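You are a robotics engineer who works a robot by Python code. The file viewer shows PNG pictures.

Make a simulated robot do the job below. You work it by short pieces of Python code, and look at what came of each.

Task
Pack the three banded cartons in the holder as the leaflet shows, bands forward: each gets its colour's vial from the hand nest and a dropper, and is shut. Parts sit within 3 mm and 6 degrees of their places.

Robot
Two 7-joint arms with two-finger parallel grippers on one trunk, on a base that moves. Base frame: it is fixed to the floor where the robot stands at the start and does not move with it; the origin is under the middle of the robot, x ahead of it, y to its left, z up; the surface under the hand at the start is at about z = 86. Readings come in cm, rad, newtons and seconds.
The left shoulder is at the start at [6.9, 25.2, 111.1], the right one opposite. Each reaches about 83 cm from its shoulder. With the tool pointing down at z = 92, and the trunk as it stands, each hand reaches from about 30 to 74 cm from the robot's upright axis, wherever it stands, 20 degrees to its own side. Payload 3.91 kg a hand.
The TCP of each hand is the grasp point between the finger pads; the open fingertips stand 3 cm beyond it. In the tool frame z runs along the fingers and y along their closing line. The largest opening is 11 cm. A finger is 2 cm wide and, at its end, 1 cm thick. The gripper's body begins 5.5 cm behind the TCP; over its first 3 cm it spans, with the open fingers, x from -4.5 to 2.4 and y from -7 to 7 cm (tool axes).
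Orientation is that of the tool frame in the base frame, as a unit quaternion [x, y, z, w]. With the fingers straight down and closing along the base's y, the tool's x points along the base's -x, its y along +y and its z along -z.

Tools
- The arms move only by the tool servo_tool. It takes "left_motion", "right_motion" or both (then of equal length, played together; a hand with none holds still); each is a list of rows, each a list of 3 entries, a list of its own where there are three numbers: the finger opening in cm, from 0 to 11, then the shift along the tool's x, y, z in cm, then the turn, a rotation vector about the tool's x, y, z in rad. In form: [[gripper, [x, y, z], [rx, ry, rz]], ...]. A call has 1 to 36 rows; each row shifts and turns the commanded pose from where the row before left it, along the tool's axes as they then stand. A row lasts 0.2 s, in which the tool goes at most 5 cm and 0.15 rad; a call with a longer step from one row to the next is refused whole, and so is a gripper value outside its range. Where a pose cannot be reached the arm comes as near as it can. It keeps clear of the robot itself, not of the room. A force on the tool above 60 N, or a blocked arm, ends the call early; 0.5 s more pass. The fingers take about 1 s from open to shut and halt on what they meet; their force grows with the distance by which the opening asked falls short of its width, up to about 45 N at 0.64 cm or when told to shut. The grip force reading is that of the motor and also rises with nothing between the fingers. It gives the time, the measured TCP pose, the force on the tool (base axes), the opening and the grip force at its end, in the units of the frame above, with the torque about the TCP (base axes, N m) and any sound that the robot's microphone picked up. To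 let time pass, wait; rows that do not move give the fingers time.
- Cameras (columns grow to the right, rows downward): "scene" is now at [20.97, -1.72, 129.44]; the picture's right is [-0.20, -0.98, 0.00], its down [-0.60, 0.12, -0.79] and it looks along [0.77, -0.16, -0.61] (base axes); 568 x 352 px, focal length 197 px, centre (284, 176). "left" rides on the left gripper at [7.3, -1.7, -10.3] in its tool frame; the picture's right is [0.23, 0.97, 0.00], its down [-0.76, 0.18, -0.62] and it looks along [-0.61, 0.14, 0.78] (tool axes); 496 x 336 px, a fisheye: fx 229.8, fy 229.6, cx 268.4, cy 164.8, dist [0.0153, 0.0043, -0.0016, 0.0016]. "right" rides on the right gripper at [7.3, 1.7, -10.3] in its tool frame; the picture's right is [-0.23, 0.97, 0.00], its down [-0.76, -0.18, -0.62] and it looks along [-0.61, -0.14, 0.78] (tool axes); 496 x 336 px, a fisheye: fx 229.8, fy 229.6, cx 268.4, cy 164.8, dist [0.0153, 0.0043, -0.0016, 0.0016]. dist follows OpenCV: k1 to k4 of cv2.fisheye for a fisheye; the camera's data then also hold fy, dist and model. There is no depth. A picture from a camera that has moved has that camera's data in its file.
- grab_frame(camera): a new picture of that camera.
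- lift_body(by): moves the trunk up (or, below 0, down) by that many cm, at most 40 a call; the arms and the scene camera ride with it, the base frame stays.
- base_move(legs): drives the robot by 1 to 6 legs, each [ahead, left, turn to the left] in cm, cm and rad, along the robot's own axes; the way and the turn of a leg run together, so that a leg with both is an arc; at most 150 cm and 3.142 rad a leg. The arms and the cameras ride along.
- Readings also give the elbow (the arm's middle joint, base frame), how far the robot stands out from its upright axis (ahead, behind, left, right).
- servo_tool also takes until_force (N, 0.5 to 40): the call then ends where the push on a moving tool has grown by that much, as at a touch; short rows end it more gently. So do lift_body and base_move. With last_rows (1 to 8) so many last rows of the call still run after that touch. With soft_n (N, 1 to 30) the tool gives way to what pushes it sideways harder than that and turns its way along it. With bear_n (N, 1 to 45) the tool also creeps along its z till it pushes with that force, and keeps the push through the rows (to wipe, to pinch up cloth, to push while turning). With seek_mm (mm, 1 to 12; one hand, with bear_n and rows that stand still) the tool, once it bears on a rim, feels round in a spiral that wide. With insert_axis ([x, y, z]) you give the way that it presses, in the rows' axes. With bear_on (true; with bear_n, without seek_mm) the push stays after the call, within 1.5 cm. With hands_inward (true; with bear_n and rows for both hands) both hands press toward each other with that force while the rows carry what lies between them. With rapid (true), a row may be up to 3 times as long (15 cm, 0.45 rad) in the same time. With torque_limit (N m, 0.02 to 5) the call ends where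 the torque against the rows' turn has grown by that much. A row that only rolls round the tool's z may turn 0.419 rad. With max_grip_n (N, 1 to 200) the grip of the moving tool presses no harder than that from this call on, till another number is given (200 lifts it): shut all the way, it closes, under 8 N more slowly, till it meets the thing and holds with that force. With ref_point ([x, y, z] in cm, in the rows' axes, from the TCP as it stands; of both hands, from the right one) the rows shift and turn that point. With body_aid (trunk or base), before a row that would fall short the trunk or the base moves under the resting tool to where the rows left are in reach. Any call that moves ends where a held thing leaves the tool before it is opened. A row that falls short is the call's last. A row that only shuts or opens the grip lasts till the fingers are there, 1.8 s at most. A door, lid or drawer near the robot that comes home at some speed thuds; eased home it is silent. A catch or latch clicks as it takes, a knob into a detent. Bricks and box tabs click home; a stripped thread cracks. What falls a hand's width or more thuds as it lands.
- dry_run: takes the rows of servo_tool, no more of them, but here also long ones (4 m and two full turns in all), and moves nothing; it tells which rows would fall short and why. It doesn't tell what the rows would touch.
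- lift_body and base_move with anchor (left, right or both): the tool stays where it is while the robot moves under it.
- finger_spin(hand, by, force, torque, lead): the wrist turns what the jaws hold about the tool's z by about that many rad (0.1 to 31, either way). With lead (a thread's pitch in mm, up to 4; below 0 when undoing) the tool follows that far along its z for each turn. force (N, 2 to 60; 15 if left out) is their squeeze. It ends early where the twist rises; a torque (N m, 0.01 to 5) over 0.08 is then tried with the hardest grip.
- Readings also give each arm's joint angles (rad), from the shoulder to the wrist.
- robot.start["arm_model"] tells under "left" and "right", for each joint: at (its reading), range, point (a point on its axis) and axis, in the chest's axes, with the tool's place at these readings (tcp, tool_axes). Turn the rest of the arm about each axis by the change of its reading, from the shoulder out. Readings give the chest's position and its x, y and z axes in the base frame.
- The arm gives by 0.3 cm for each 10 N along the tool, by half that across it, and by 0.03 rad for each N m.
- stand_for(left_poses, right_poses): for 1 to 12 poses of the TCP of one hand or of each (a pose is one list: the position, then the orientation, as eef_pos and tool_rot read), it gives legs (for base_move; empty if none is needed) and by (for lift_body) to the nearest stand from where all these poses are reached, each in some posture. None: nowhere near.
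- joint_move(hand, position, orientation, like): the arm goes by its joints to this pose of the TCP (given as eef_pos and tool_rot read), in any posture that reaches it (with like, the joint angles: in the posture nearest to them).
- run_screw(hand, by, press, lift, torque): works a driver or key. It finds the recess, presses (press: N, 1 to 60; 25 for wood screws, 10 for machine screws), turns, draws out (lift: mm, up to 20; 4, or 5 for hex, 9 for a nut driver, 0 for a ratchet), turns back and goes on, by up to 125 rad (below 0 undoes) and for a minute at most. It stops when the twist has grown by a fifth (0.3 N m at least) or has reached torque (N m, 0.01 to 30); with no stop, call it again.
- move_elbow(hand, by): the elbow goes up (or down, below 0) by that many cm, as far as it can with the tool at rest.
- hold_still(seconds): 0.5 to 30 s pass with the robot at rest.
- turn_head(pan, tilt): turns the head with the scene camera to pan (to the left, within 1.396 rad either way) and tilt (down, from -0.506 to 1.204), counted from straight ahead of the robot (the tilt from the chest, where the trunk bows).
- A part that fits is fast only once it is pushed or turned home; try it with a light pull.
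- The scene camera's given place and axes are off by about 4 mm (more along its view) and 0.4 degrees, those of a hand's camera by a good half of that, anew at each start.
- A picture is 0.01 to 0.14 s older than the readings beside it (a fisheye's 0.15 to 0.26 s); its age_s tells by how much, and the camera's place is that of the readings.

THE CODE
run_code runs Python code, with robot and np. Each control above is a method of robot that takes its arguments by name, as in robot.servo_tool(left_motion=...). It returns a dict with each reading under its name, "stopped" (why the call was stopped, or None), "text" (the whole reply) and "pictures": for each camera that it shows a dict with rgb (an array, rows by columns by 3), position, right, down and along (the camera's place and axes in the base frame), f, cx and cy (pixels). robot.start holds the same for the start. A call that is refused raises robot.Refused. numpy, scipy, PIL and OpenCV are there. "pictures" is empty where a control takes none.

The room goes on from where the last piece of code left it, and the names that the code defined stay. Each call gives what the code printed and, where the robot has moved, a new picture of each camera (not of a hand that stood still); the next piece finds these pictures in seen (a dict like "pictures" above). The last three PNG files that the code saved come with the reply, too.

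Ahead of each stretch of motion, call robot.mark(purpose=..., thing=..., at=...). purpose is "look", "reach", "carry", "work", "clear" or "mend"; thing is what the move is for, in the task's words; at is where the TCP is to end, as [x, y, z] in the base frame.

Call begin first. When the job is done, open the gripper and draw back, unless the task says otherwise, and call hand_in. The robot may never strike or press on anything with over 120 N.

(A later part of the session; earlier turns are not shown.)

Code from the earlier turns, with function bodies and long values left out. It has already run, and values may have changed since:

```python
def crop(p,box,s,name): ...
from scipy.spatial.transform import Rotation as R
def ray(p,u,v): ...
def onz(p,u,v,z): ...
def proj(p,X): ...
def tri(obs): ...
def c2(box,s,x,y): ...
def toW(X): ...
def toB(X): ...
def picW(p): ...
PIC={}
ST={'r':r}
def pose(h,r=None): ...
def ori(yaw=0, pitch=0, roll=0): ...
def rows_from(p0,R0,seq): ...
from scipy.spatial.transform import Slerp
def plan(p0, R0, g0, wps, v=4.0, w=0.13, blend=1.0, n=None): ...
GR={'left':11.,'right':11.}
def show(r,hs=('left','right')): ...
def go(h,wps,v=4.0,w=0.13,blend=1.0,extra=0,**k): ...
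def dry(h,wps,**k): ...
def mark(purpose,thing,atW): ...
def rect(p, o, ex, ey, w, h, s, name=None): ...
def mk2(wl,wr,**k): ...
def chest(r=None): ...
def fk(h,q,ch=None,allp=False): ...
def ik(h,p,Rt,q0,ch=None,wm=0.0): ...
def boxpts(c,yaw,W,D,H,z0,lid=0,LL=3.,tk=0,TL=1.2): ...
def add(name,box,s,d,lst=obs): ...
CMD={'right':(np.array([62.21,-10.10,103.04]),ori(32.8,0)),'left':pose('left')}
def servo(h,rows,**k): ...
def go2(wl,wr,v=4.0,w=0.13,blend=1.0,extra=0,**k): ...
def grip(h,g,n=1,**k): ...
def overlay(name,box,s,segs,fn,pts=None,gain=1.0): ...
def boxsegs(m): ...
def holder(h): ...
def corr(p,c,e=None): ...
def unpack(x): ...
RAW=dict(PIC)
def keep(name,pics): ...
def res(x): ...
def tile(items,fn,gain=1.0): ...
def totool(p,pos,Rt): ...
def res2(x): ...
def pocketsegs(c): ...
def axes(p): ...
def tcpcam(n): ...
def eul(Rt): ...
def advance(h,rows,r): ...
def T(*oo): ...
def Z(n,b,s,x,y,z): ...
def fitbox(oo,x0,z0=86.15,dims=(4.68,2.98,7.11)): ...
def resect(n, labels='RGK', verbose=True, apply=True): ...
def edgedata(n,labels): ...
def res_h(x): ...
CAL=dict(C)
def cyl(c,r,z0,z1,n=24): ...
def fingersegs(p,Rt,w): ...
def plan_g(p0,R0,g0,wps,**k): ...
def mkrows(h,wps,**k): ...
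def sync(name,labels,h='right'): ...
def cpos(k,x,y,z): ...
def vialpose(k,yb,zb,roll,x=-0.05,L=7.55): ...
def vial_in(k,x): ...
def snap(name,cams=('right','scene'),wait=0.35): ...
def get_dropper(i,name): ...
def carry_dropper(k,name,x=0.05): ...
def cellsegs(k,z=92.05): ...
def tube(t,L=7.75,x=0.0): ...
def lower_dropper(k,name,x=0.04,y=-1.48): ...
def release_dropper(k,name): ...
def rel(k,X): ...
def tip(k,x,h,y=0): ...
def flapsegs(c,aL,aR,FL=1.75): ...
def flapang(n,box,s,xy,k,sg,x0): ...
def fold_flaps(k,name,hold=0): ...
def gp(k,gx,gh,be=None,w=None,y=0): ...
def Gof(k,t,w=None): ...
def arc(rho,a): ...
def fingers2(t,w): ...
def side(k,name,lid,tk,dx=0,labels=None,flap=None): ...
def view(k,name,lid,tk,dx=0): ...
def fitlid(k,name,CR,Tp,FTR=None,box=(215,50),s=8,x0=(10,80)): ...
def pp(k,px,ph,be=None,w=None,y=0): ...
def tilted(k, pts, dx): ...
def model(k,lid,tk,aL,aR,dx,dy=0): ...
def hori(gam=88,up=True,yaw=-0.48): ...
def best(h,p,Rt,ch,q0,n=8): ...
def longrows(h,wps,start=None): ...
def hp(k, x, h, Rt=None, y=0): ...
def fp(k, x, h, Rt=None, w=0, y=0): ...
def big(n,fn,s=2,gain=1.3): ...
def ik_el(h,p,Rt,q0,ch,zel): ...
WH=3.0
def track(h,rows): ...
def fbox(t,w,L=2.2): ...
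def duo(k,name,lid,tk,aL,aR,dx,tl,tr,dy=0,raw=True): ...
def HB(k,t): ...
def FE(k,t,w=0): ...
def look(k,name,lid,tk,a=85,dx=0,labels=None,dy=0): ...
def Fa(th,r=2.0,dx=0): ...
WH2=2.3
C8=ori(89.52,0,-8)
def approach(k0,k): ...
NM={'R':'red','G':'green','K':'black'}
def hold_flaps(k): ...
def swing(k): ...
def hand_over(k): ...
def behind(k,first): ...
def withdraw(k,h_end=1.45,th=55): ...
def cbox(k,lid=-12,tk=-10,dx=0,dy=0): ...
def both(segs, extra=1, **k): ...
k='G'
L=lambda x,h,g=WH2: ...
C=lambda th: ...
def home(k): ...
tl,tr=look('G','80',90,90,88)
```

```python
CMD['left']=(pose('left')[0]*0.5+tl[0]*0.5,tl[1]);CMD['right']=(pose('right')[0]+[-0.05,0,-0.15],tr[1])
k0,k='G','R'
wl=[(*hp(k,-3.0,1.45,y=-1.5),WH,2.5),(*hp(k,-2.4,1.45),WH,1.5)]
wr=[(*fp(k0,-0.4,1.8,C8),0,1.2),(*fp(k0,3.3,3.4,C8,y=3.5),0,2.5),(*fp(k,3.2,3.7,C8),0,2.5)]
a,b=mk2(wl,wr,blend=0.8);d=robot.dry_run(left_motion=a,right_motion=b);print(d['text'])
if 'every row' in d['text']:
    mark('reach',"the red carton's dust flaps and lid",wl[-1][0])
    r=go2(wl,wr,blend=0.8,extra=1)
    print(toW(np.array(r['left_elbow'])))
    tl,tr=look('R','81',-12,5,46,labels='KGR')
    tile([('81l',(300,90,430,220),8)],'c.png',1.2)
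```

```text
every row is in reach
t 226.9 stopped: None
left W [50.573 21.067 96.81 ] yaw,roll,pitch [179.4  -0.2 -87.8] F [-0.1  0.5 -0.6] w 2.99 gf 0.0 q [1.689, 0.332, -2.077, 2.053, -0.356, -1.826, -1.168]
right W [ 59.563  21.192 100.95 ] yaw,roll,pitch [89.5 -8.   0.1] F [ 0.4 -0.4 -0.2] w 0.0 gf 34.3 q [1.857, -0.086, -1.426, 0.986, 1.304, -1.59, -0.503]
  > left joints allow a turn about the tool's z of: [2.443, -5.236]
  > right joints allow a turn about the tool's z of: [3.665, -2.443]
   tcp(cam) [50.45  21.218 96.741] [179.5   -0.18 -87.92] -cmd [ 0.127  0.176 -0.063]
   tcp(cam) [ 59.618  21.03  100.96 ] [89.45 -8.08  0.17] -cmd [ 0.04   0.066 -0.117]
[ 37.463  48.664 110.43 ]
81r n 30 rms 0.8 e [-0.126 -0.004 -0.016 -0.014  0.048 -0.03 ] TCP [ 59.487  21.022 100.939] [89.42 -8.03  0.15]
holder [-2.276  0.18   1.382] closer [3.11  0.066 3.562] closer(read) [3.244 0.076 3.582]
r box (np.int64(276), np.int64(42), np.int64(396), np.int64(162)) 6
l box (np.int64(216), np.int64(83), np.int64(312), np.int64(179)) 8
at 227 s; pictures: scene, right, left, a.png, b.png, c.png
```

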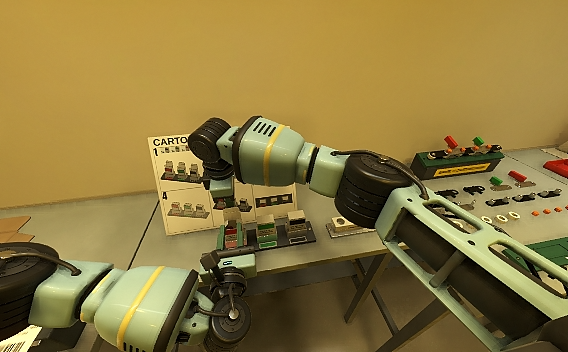

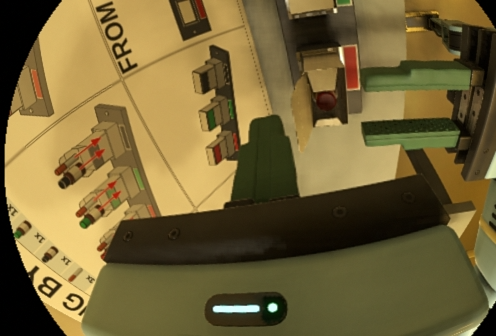

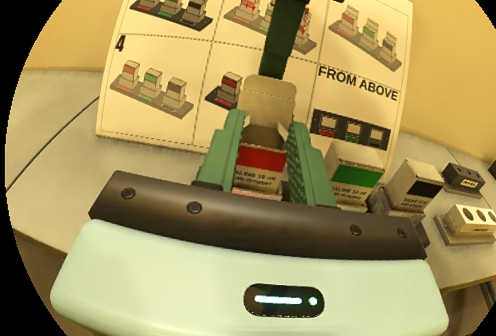

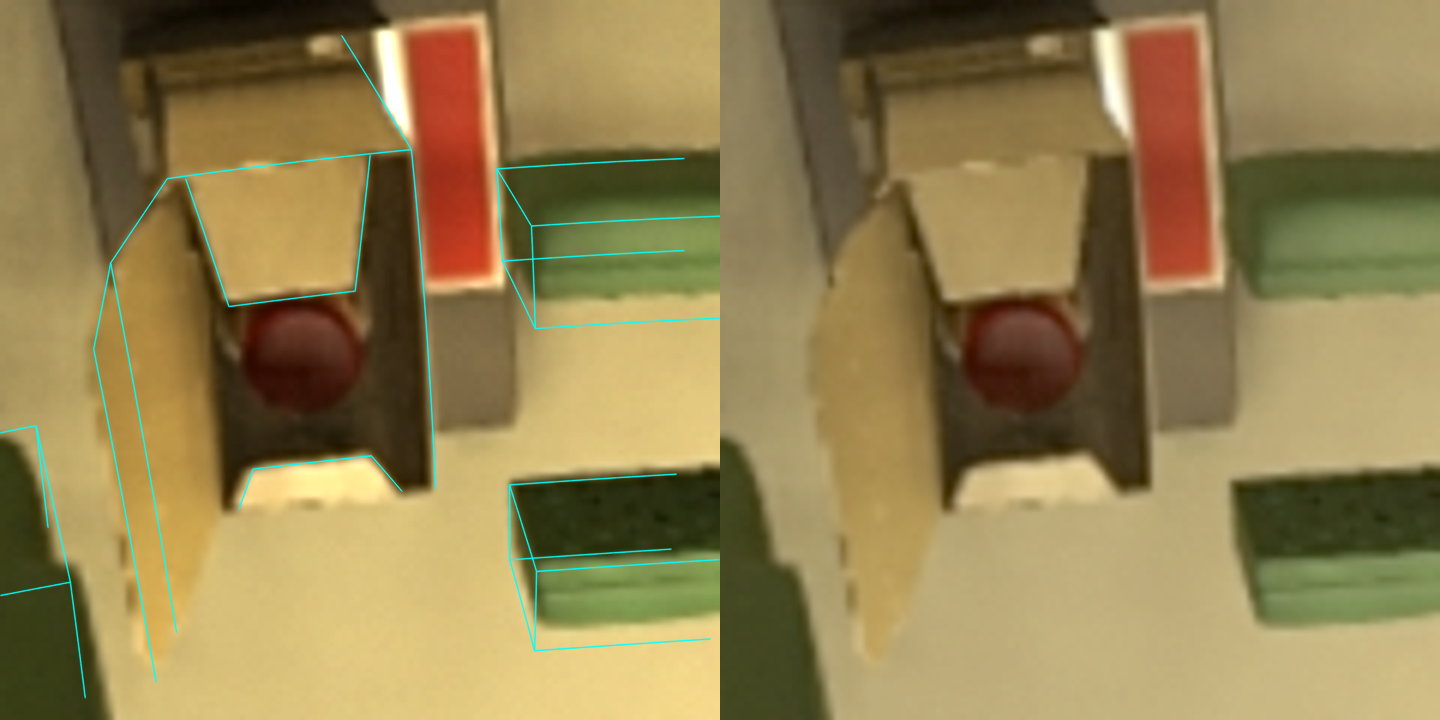

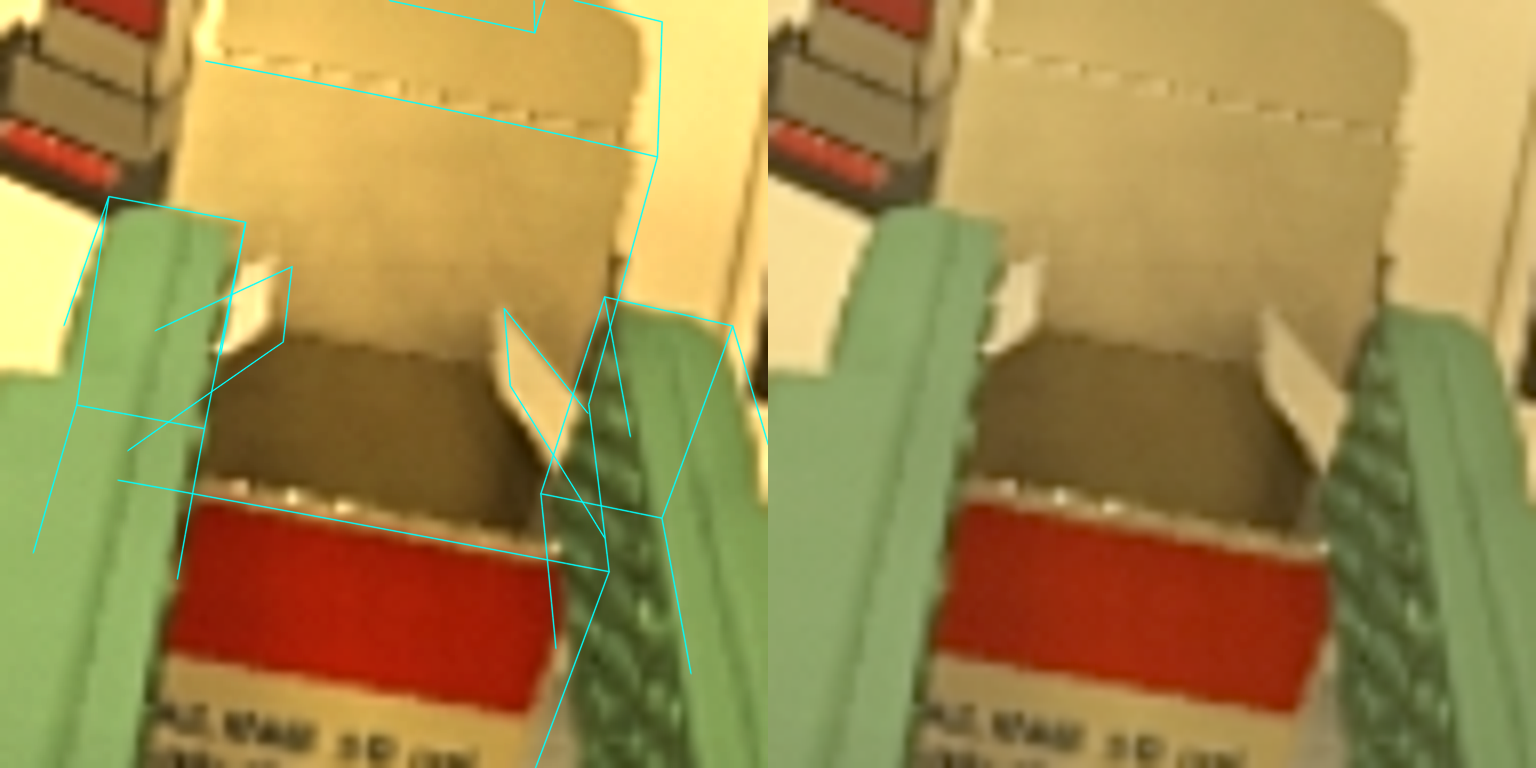

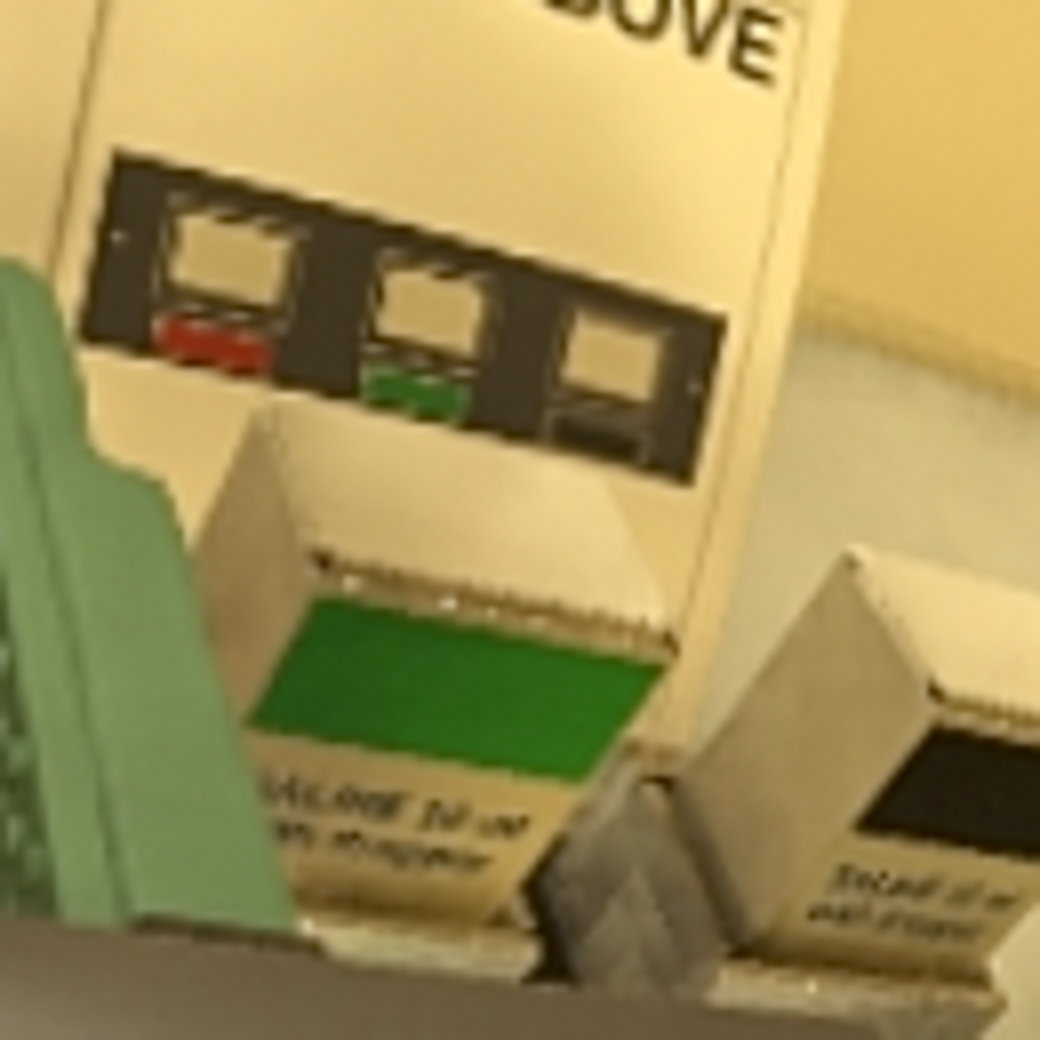

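```python
CMD['left']=(tl[0]+[-0.03,-0.17,-0.03],tl[1]);CMD['right']=tr
k='R'
mark('work',"the red carton's dust flaps",hp(k,0.15,0.3)[0])
wl=[(*hp(k,-0.2,1.2),WH,0.8),(*hp(k,0.05,0.75),WH,0.35),(*hp(k,0.1,0.17),WH,0.2)]
wr=[(*fp(k,2.3,3.7,C8),0,0.4),(*fp(k,1.0,3.75,C8),0,0.4)]
r=go2(wl,wr,blend=0.6,extra=1,until_force=3.5)
tl,tr=look('R','82',5,5,85,labels='KGR')
```

```text
t 229.1 stopped: None
left W [53.022 21.098 95.6  ] yaw,roll,pitch [179.4   0.2 -88. ] F [-0.1  0.5  2. ] w 2.99 gf 0.0 q [1.677, 0.332, -2.068, 1.958, -0.358, -1.74, -1.136]
right W [ 57.567  20.945 101.09 ] yaw,roll,pitch [89.6 -8.  -0.6] F [ 1.1  0.6 -0.1] w 0.0 gf 35.2 q [1.848, -0.045, -1.422, 1.108, 1.302, -1.621, -0.426]
  > left joints allow a turn about the tool's z of: [2.443, -5.236]
  > right joints allow a turn about the tool's z of: [3.491, -2.443]
  > heard: thud, thud
   tcp(cam) [52.893 21.204 95.608] [179.56   0.3  -87.88] -cmd [0.07  0.184 0.084]
   tcp(cam) [ 57.473  21.002 101.008] [89.48 -8.1  -0.34] -cmd [ 0.095  0.019 -0.119]
82r n 13 rms 0.22 e [-0.469 -0.058  0.038 -0.021  0.068  0.019] TCP [ 56.989  20.941 101.039] [89.5  -8.04 -0.36]
holder [0.166 0.181 0.248] closer [ 0.614 -0.063  3.662] closer(read) [1.1   0.003 3.63 ]
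r box (np.int64(243), np.int64(47), np.int64(363), np.int64(167)) 6
l box (np.int64(219), np.int64(89), np.int64(315), np.int64(185)) 8
at 229 s; pictures: scene, right, left, a.png, b.png
```

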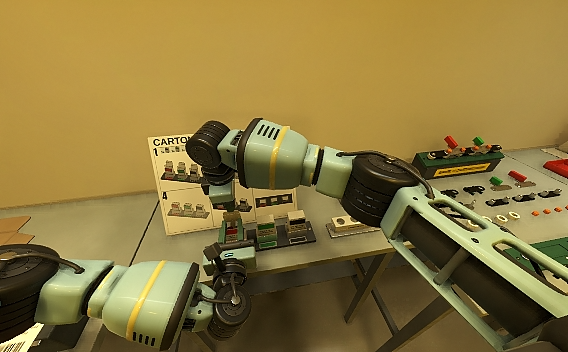

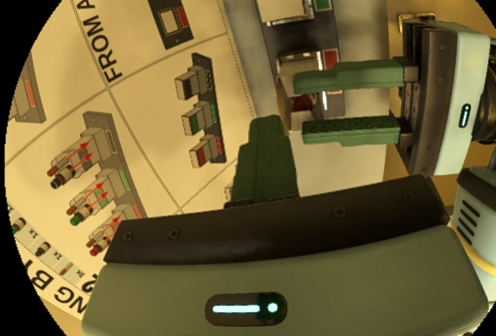

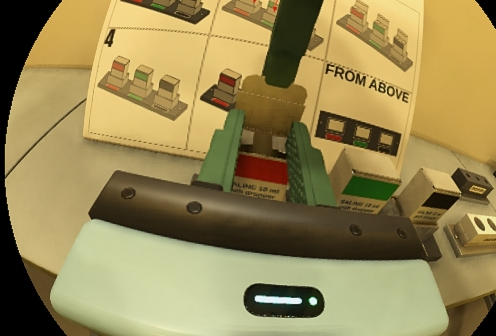

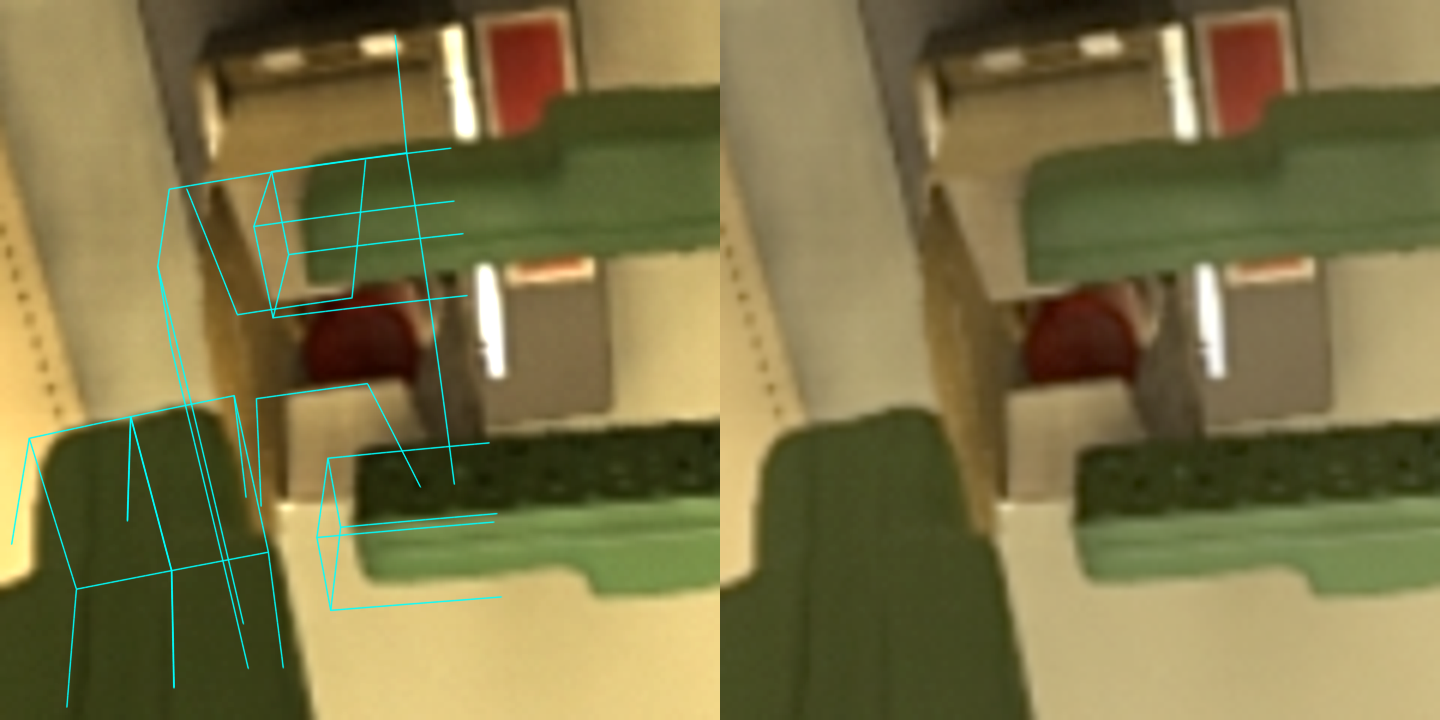

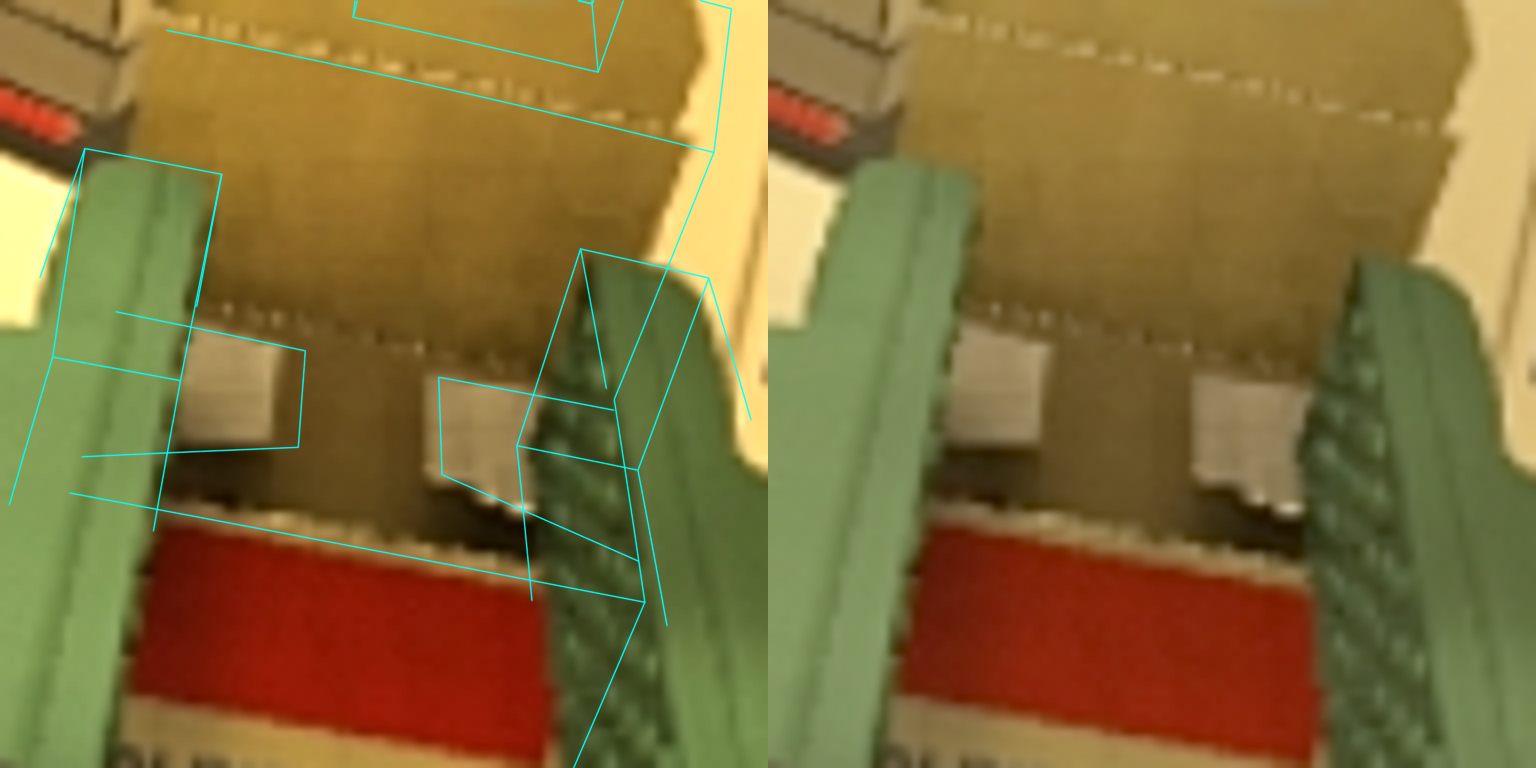

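```python
def look2(k,name,lid,tk,a=85,dx=0):
    snap(name,('right','left','scene'))
    PIC[name+'r']=corr(corr(RAW[name+'r'],CAL['r']),np.zeros(6),np.array([-0.07,-0.05,-0.01,-0.02,0.03,0.05]))
    t=tcpcam(name+'r');tr=(t[0]+[-0.07,-0.05,-0.01],t[1]);t=tcpcam(name+'l');tl=(t[0]+[-0.03,-0.17,0],t[1])
    print('holder',HB(k,tl),'closer',FE(k,tr))
    duo(k,name,lid,tk,a,a,dx,tl,tr);return tl,tr
mark('work',"the red carton's lid and tuck",fp(k,-0.8,2.62,C8)[0])
wr=[(*fp(k,0.3,3.62,C8),0,0.5),(*fp(k,-0.35,3.32,C8),0,0.4),(*fp(k,-0.66,3.02,C8),0,0.25),(*fp(k,-0.8,2.66,C8),0,0.15)]
r=go('right',wr,blend=0.4,extra=1,until_force=2.5)
tl,tr=look2('R','83',31,65)
```

```text
t 231.2 stopped: None
right W [ 55.702  20.958 100.04 ] yaw,roll,pitch [89.6 -8.  -0.6] F [-0.2  0.  -0.6] w 0.0 gf 34.6 q [1.833, -0.014, -1.447, 1.21, 1.306, -1.614, -0.353]
  > right joints allow a turn about the tool's z of: [3.665, -2.618]
   tcp(cam) [ 55.729  21.099 100.077] [89.67 -8.   -0.38] -cmd [0.151 0.102 0.04 ]
holder [0.115 0.024 0.242] closer [-0.722  0.031  2.68 ]
r box (np.int64(224), np.int64(54), np.int64(344), np.int64(174)) 6
l box (np.int64(219), np.int64(89), np.int64(315), np.int64(185)) 8
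at 231 s; pictures: scene, right, a.png, b.png
```

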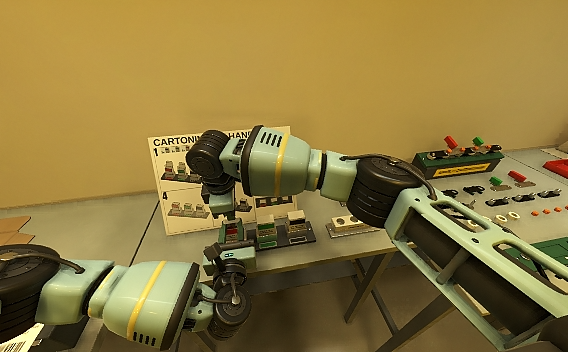

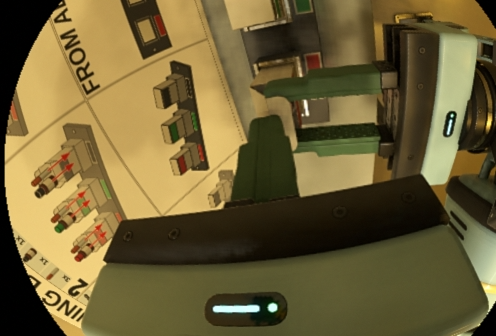

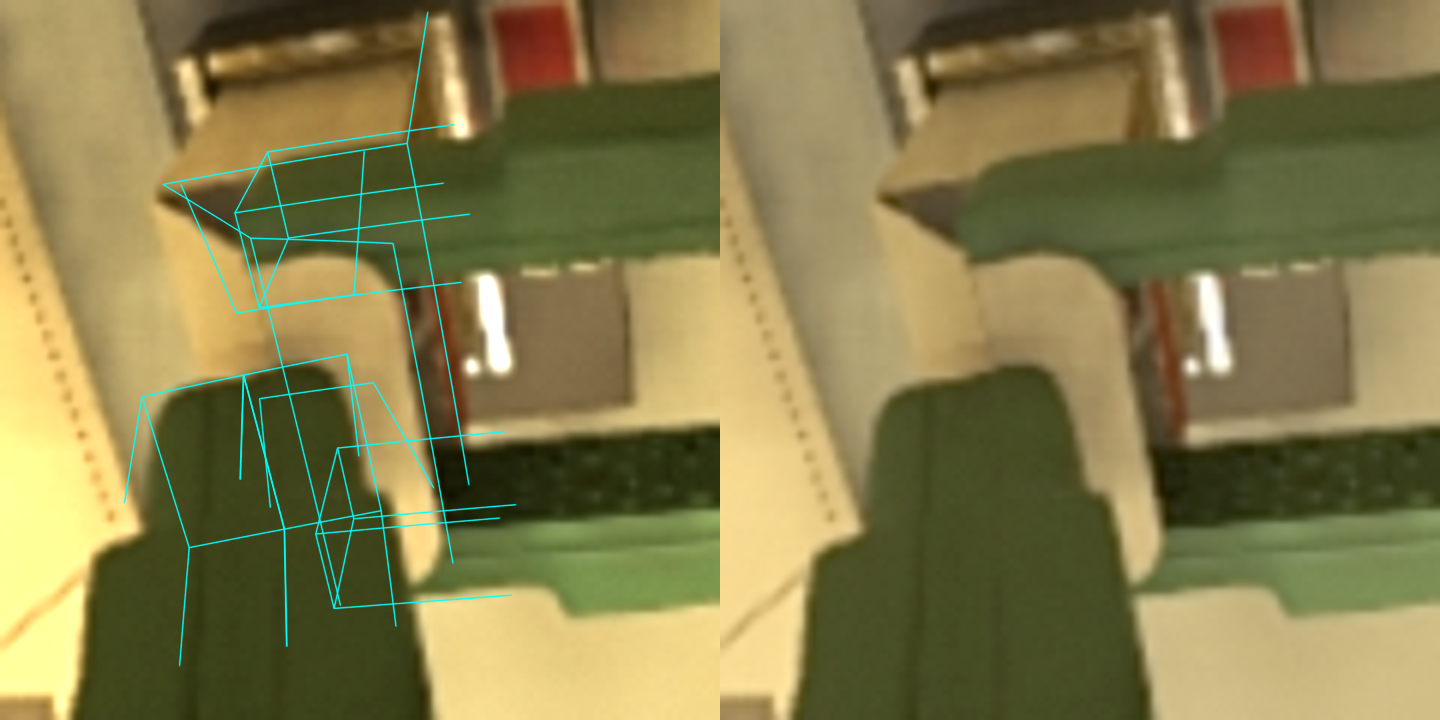

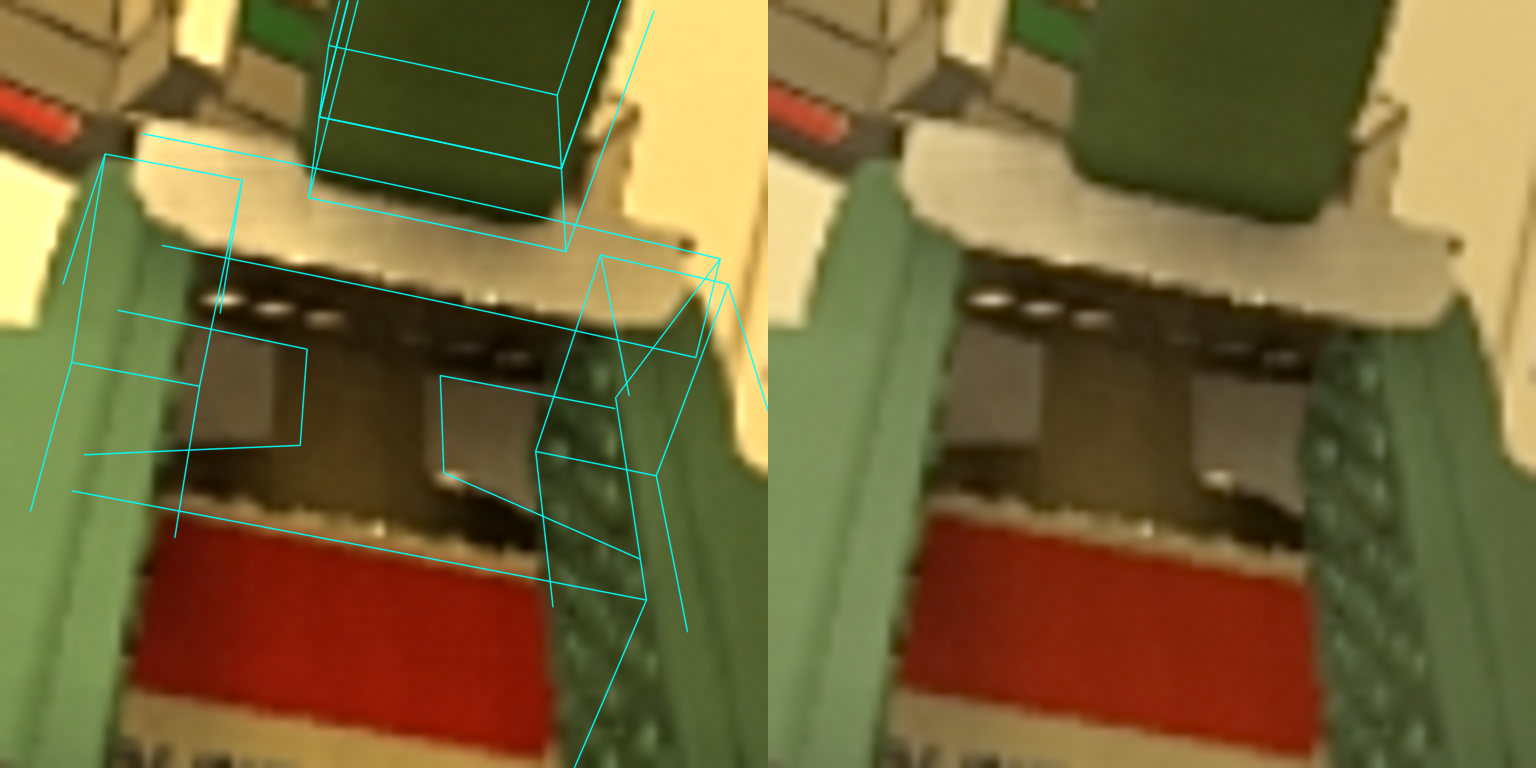

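```python
mark('work',"the red carton's lid",fp(k,*Fa(38),C8)[0])
L=lambda x,h,g=WH:(*hp(k,x,h),g)
Cx=lambda x,h:(*fp(k,x,h,C8),0)
r=both([(1,L(0.1,0.28),Cx(-0.75,3.1)),(2,L(-0.3,0.3),Cx(0.1,3.55)),(2,None,Cx(1.1,3.3)),(1,None,Cx(1.3,2.8)),(2,None,Cx(*Fa(18))),(1,None,Cx(*Fa(27))),(2,None,Cx(*Fa(38)))],until_force=4)
tl,tr=look2('R','84',38,44)
```

```text
t 234.0 stopped: None
left W [52.664 21.04  95.72 ] yaw,roll,pitch [179.3   0.2 -88. ] F [-0.4  0.5 -0.1] w 2.99 gf 0.1 q [1.674, 0.333, -2.07, 1.969, -0.361, -1.751, -1.14]
right W [56.645 20.986 99.1  ] yaw,roll,pitch [89.7 -8.  -0.6] F [-0.3  0.6 -0.4] w 0.0 gf 34.4 q [1.817, -0.03, -1.447, 1.155, 1.288, -1.597, -0.391]
  > left joints allow a turn about the tool's z of: [2.443, -5.236]
  > right joints allow a turn about the tool's z of: [3.491, -2.618]
   tcp(cam) [52.458 21.129 95.703] [179.54   0.3  -87.91] -cmd [0.034 0.105 0.049]
   tcp(cam) [56.786 20.971 99.241] [89.61 -7.99 -0.43] -cmd [ 0.156 -0.018  0.099]
holder [-0.288 -0.066  0.344] closer [ 0.339 -0.091  1.854]
r box (np.int64(238), np.int64(59), np.int64(358), np.int64(179)) 6
l box (np.int64(217), np.int64(86), np.int64(313), np.int64(182)) 8
at 234 s; pictures: scene, right, left, a.png, b.png
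```

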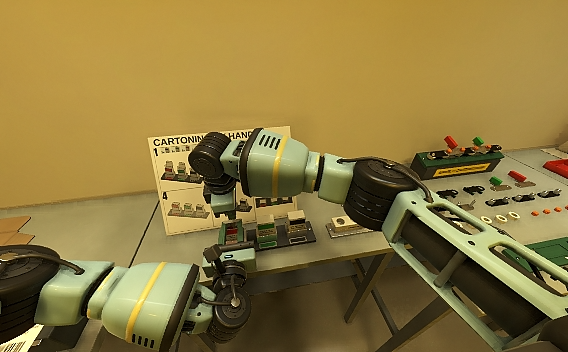

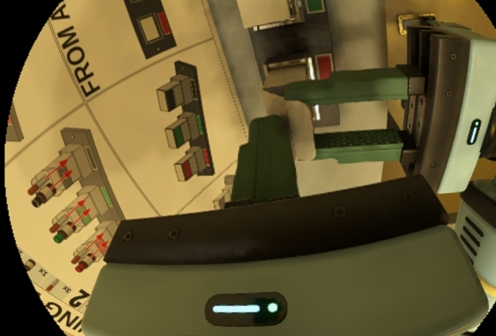

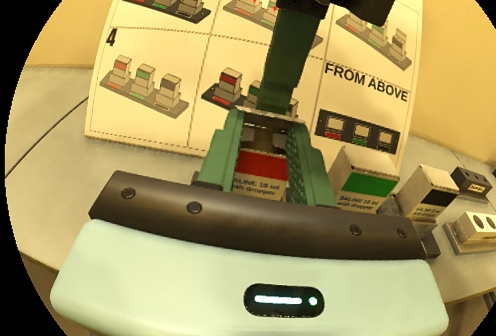

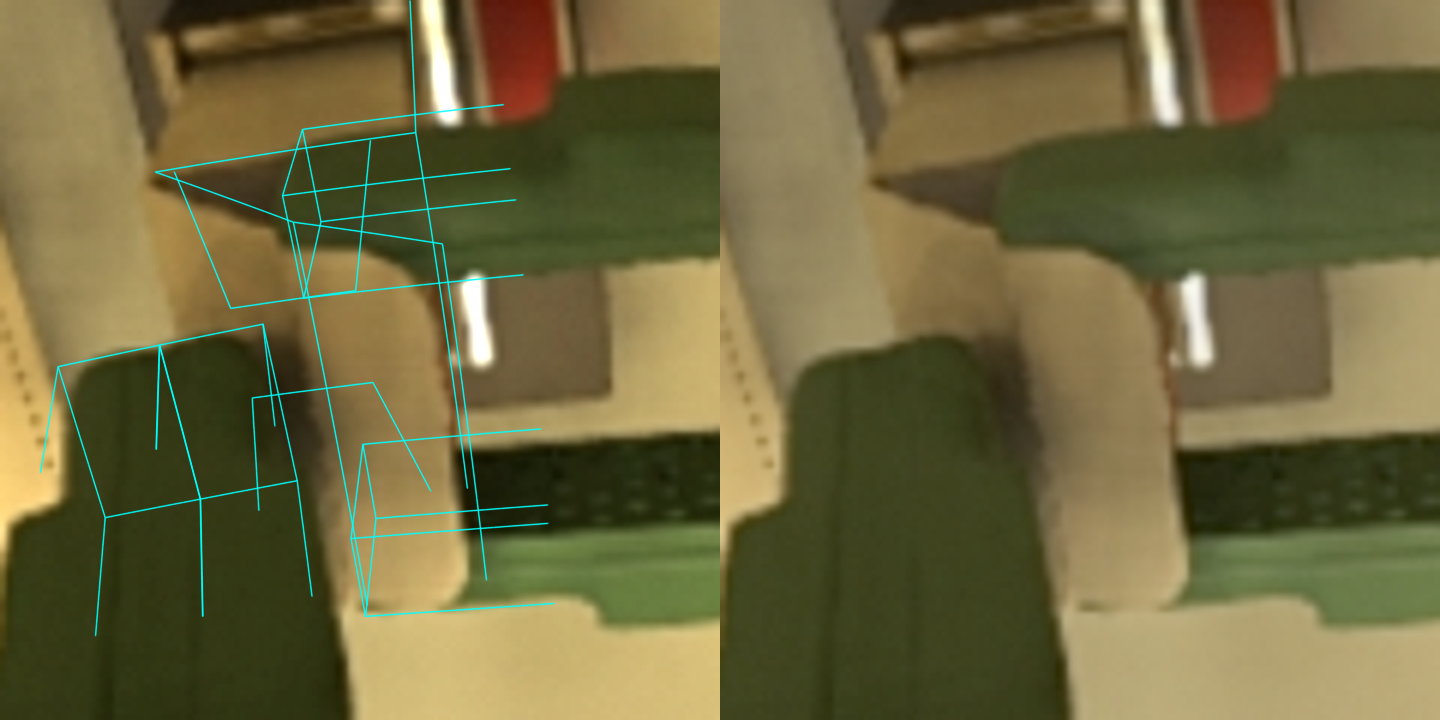

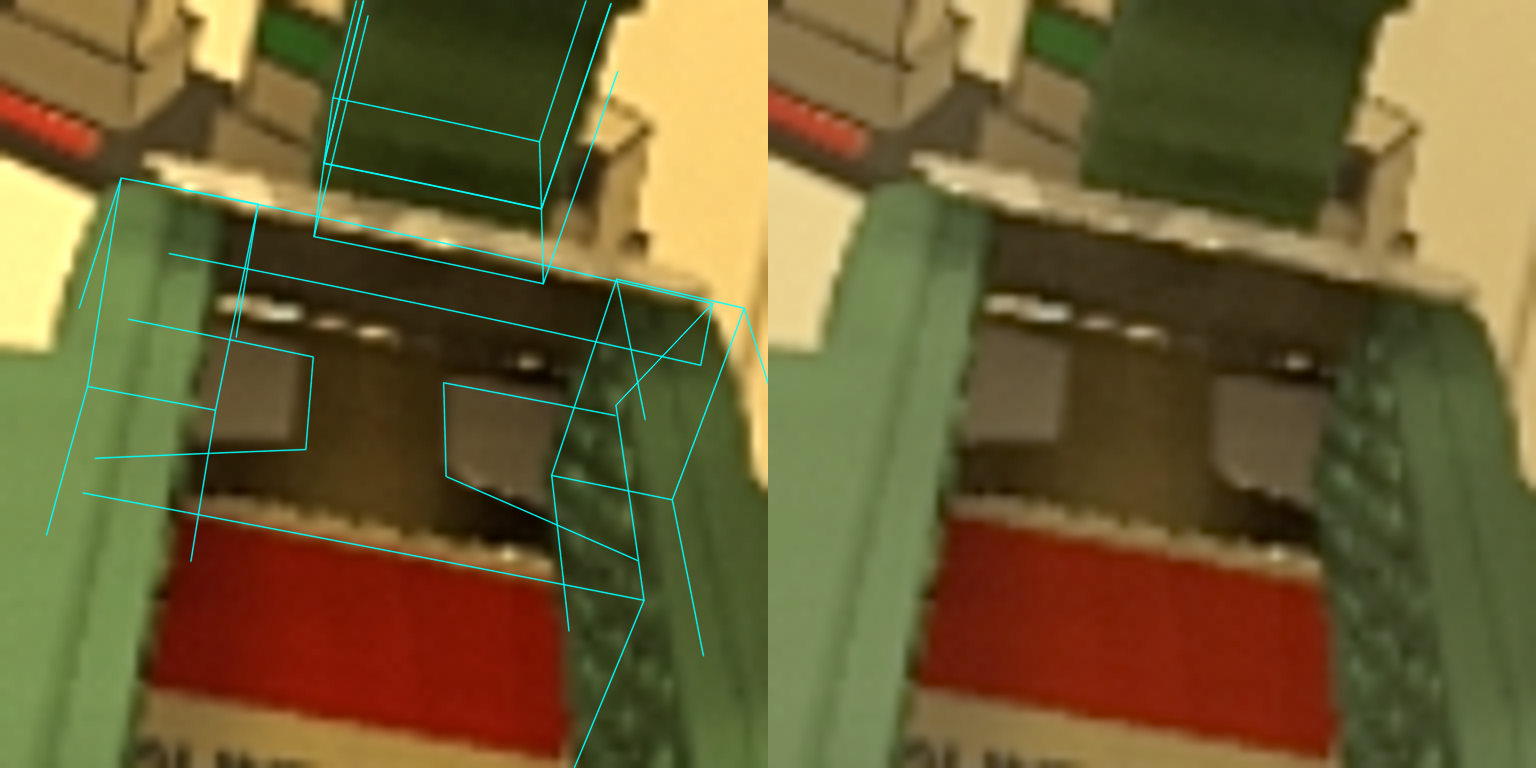

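```python
mark('work',"the red carton's lid",fp(k,*Fa(61),C8)[0])
C=lambda th:(*fp(k,*Fa(th),C8),0)
r=both([(2,L(-0.75,0.32),C(44)),(2,L(-2.2,0.35),C(46)),(2,L(-2.8,0.95,WH2),C(51)),(3,None,C(61))],until_force=4)
tl,tr=look2('R','85',60,35,78)
```

```text
t 236.6 stopped: None
left W [50.093 21.066 96.28 ] yaw,roll,pitch [179.4   0.3 -88.3] F [-0.4  0.5  0.3] w 2.32 gf 0.0 q [1.625, 0.347, -2.039, 2.047, -0.421, -1.82, -1.204]
right W [56.224 20.962 98.51 ] yaw,roll,pitch [89.6 -8.  -0.6] F [-0.4  0.6 -0.2] w 0.0 gf 35.3 q [1.806, -0.023, -1.452, 1.18, 1.279, -1.593, -0.374]
  > left joints allow a turn about the tool's z of: [2.443, -5.236]
  > right joints allow a turn about the tool's z of: [3.491, -2.618]
   tcp(cam) [49.935 21.119 96.235] [179.58   0.43 -88.36] -cmd [ 0.011  0.074 -0.069]
   tcp(cam) [56.222 21.012 98.476] [89.66 -7.97 -0.38] -cmd [ 0.119  0.019 -0.067]
holder [-2.811 -0.105  0.9  ] closer [-0.217 -0.059  1.089]
r box (np.int64(230), np.int64(65), np.int64(350), np.int64(185)) 6
l box (np.int64(216), np.int64(74), np.int64(312), np.int64(170)) 8
at 237 s; pictures: scene, right, left, a.png, b.png
```

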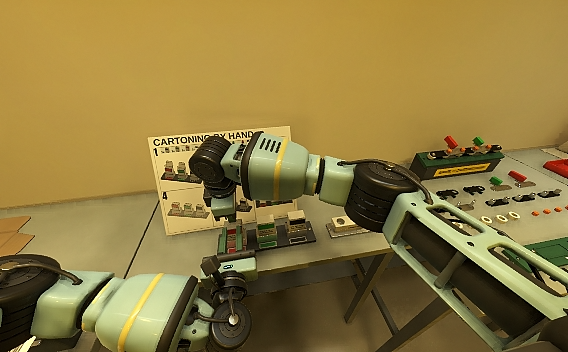

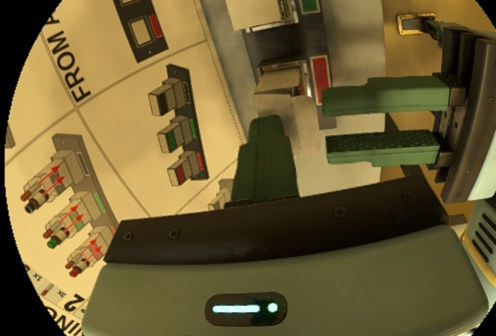

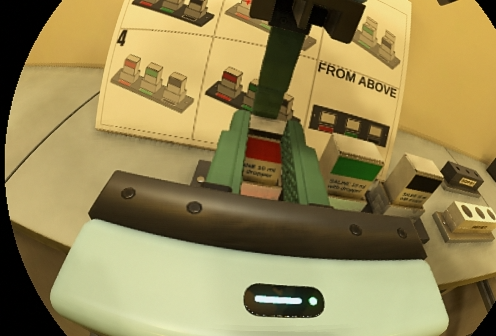

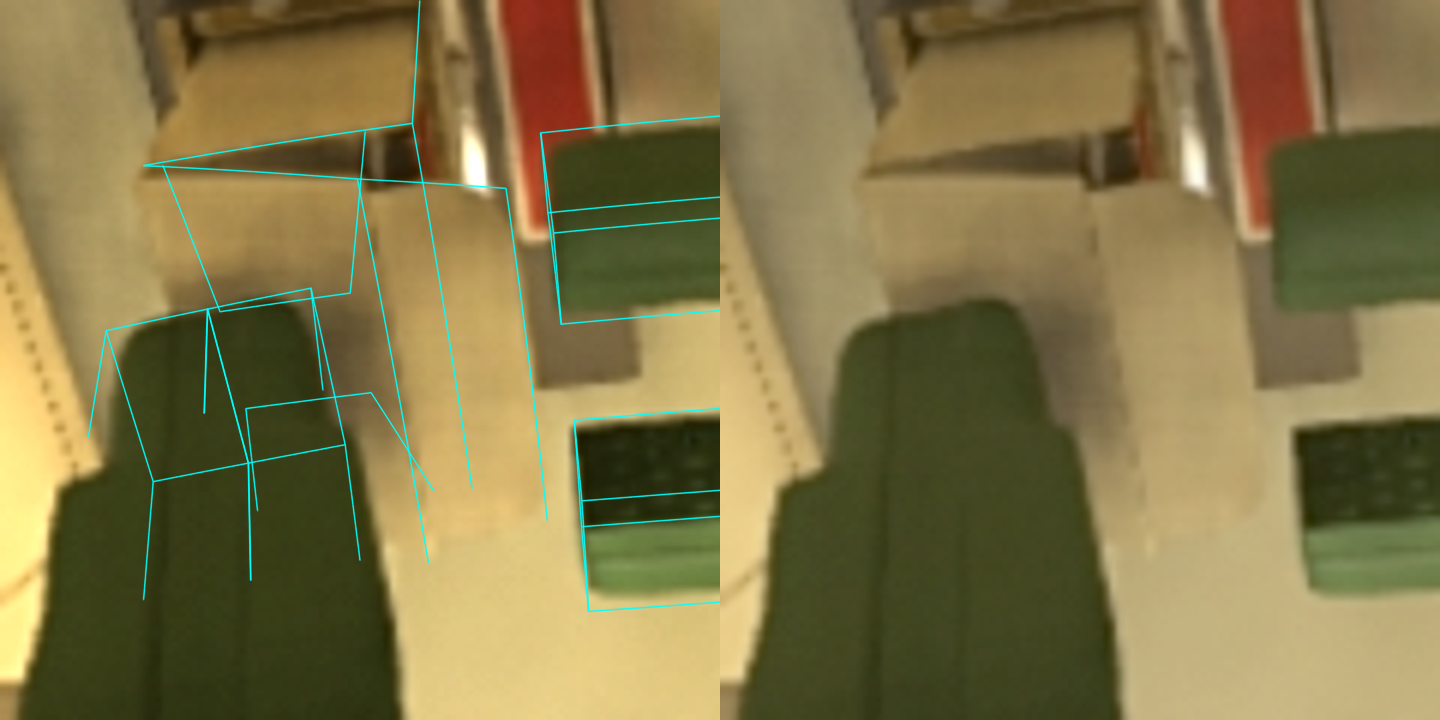

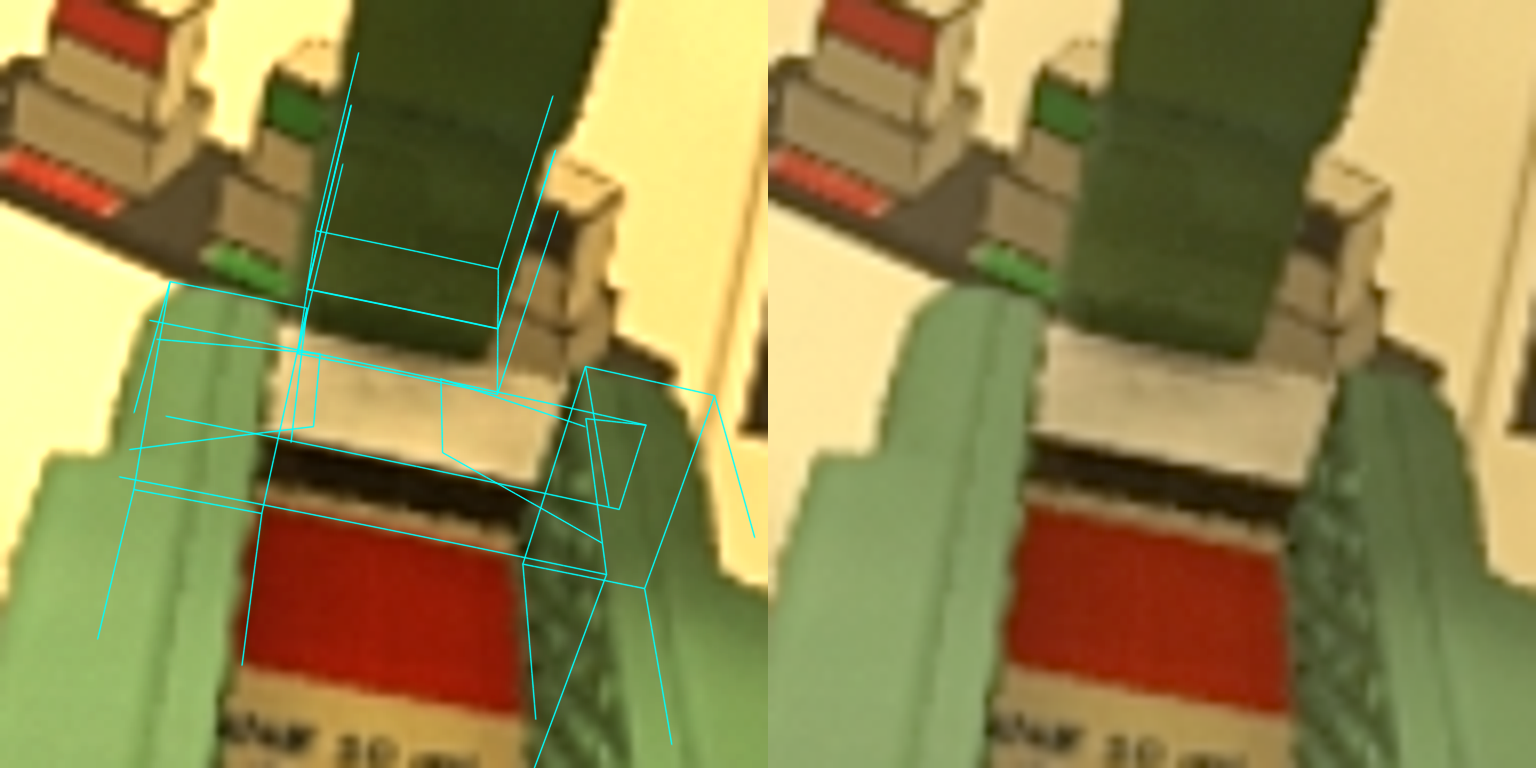

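```python
mark('work',"the red carton's tuck",hp(k,-1.3,0.42)[0])
L=lambda x,h,g=WH2:(*hp(k,x,h),g)
r=both([(1,L(-2.45,0.95),None),(3,L(-2.26,0.48),None),(3,L(-1.85,0.42),C(54)),(3,L(-1.28,0.42),C(54))],until_force=3.5)
tl,tr=look2('R','86',53,105,76)
```

```text
t 239.1 stopped: stopped in row 7 (right hand): the force on the tool changed by as much as was asked; the commanded pose now lies on the row's line, as far along as the tool got
left W [50.513 21.059 95.78 ] yaw,roll,pitch [179.3   0.3 -88.3] F [-0.4  0.4  0.8] w 2.32 gf 0.6 q [1.62, 0.347, -2.039, 2.019, -0.422, -1.798, -1.194]
right W [56.292 20.909 98.67 ] yaw,roll,pitch [89.6 -8.  -0.6] F [ 0.7  0.2 -0.2] w 0.0 gf 34.7 q [1.808, -0.023, -1.45, 1.176, 1.281, -1.595, -0.375]
  > left joints allow a turn about the tool's z of: [2.443, -5.236]
  > right joints allow a turn about the tool's z of: [3.491, -2.618]
  > stopped in row 7 (right hand): the force on the tool changed by as much as was asked; the commanded pose now lies on the row's line, as far along as the tool got
   tcp(cam) [50.603 20.884 95.623] [179.5    0.53 -88.28] -cmd [0. 0. 0.]
   tcp(cam) [56.359 21.007 98.585] [89.6  -8.08 -0.51] -cmd [0. 0. 0.]
holder [-2.143 -0.337  0.284] closer [-0.084 -0.062  1.198]
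r box (np.int64(232), np.int64(64), np.int64(352), np.int64(184)) 6
l box (np.int64(214), np.int64(71), np.int64(310), np.int64(167)) 8
at 239 s; pictures: scene, left, a.png, b.png
```

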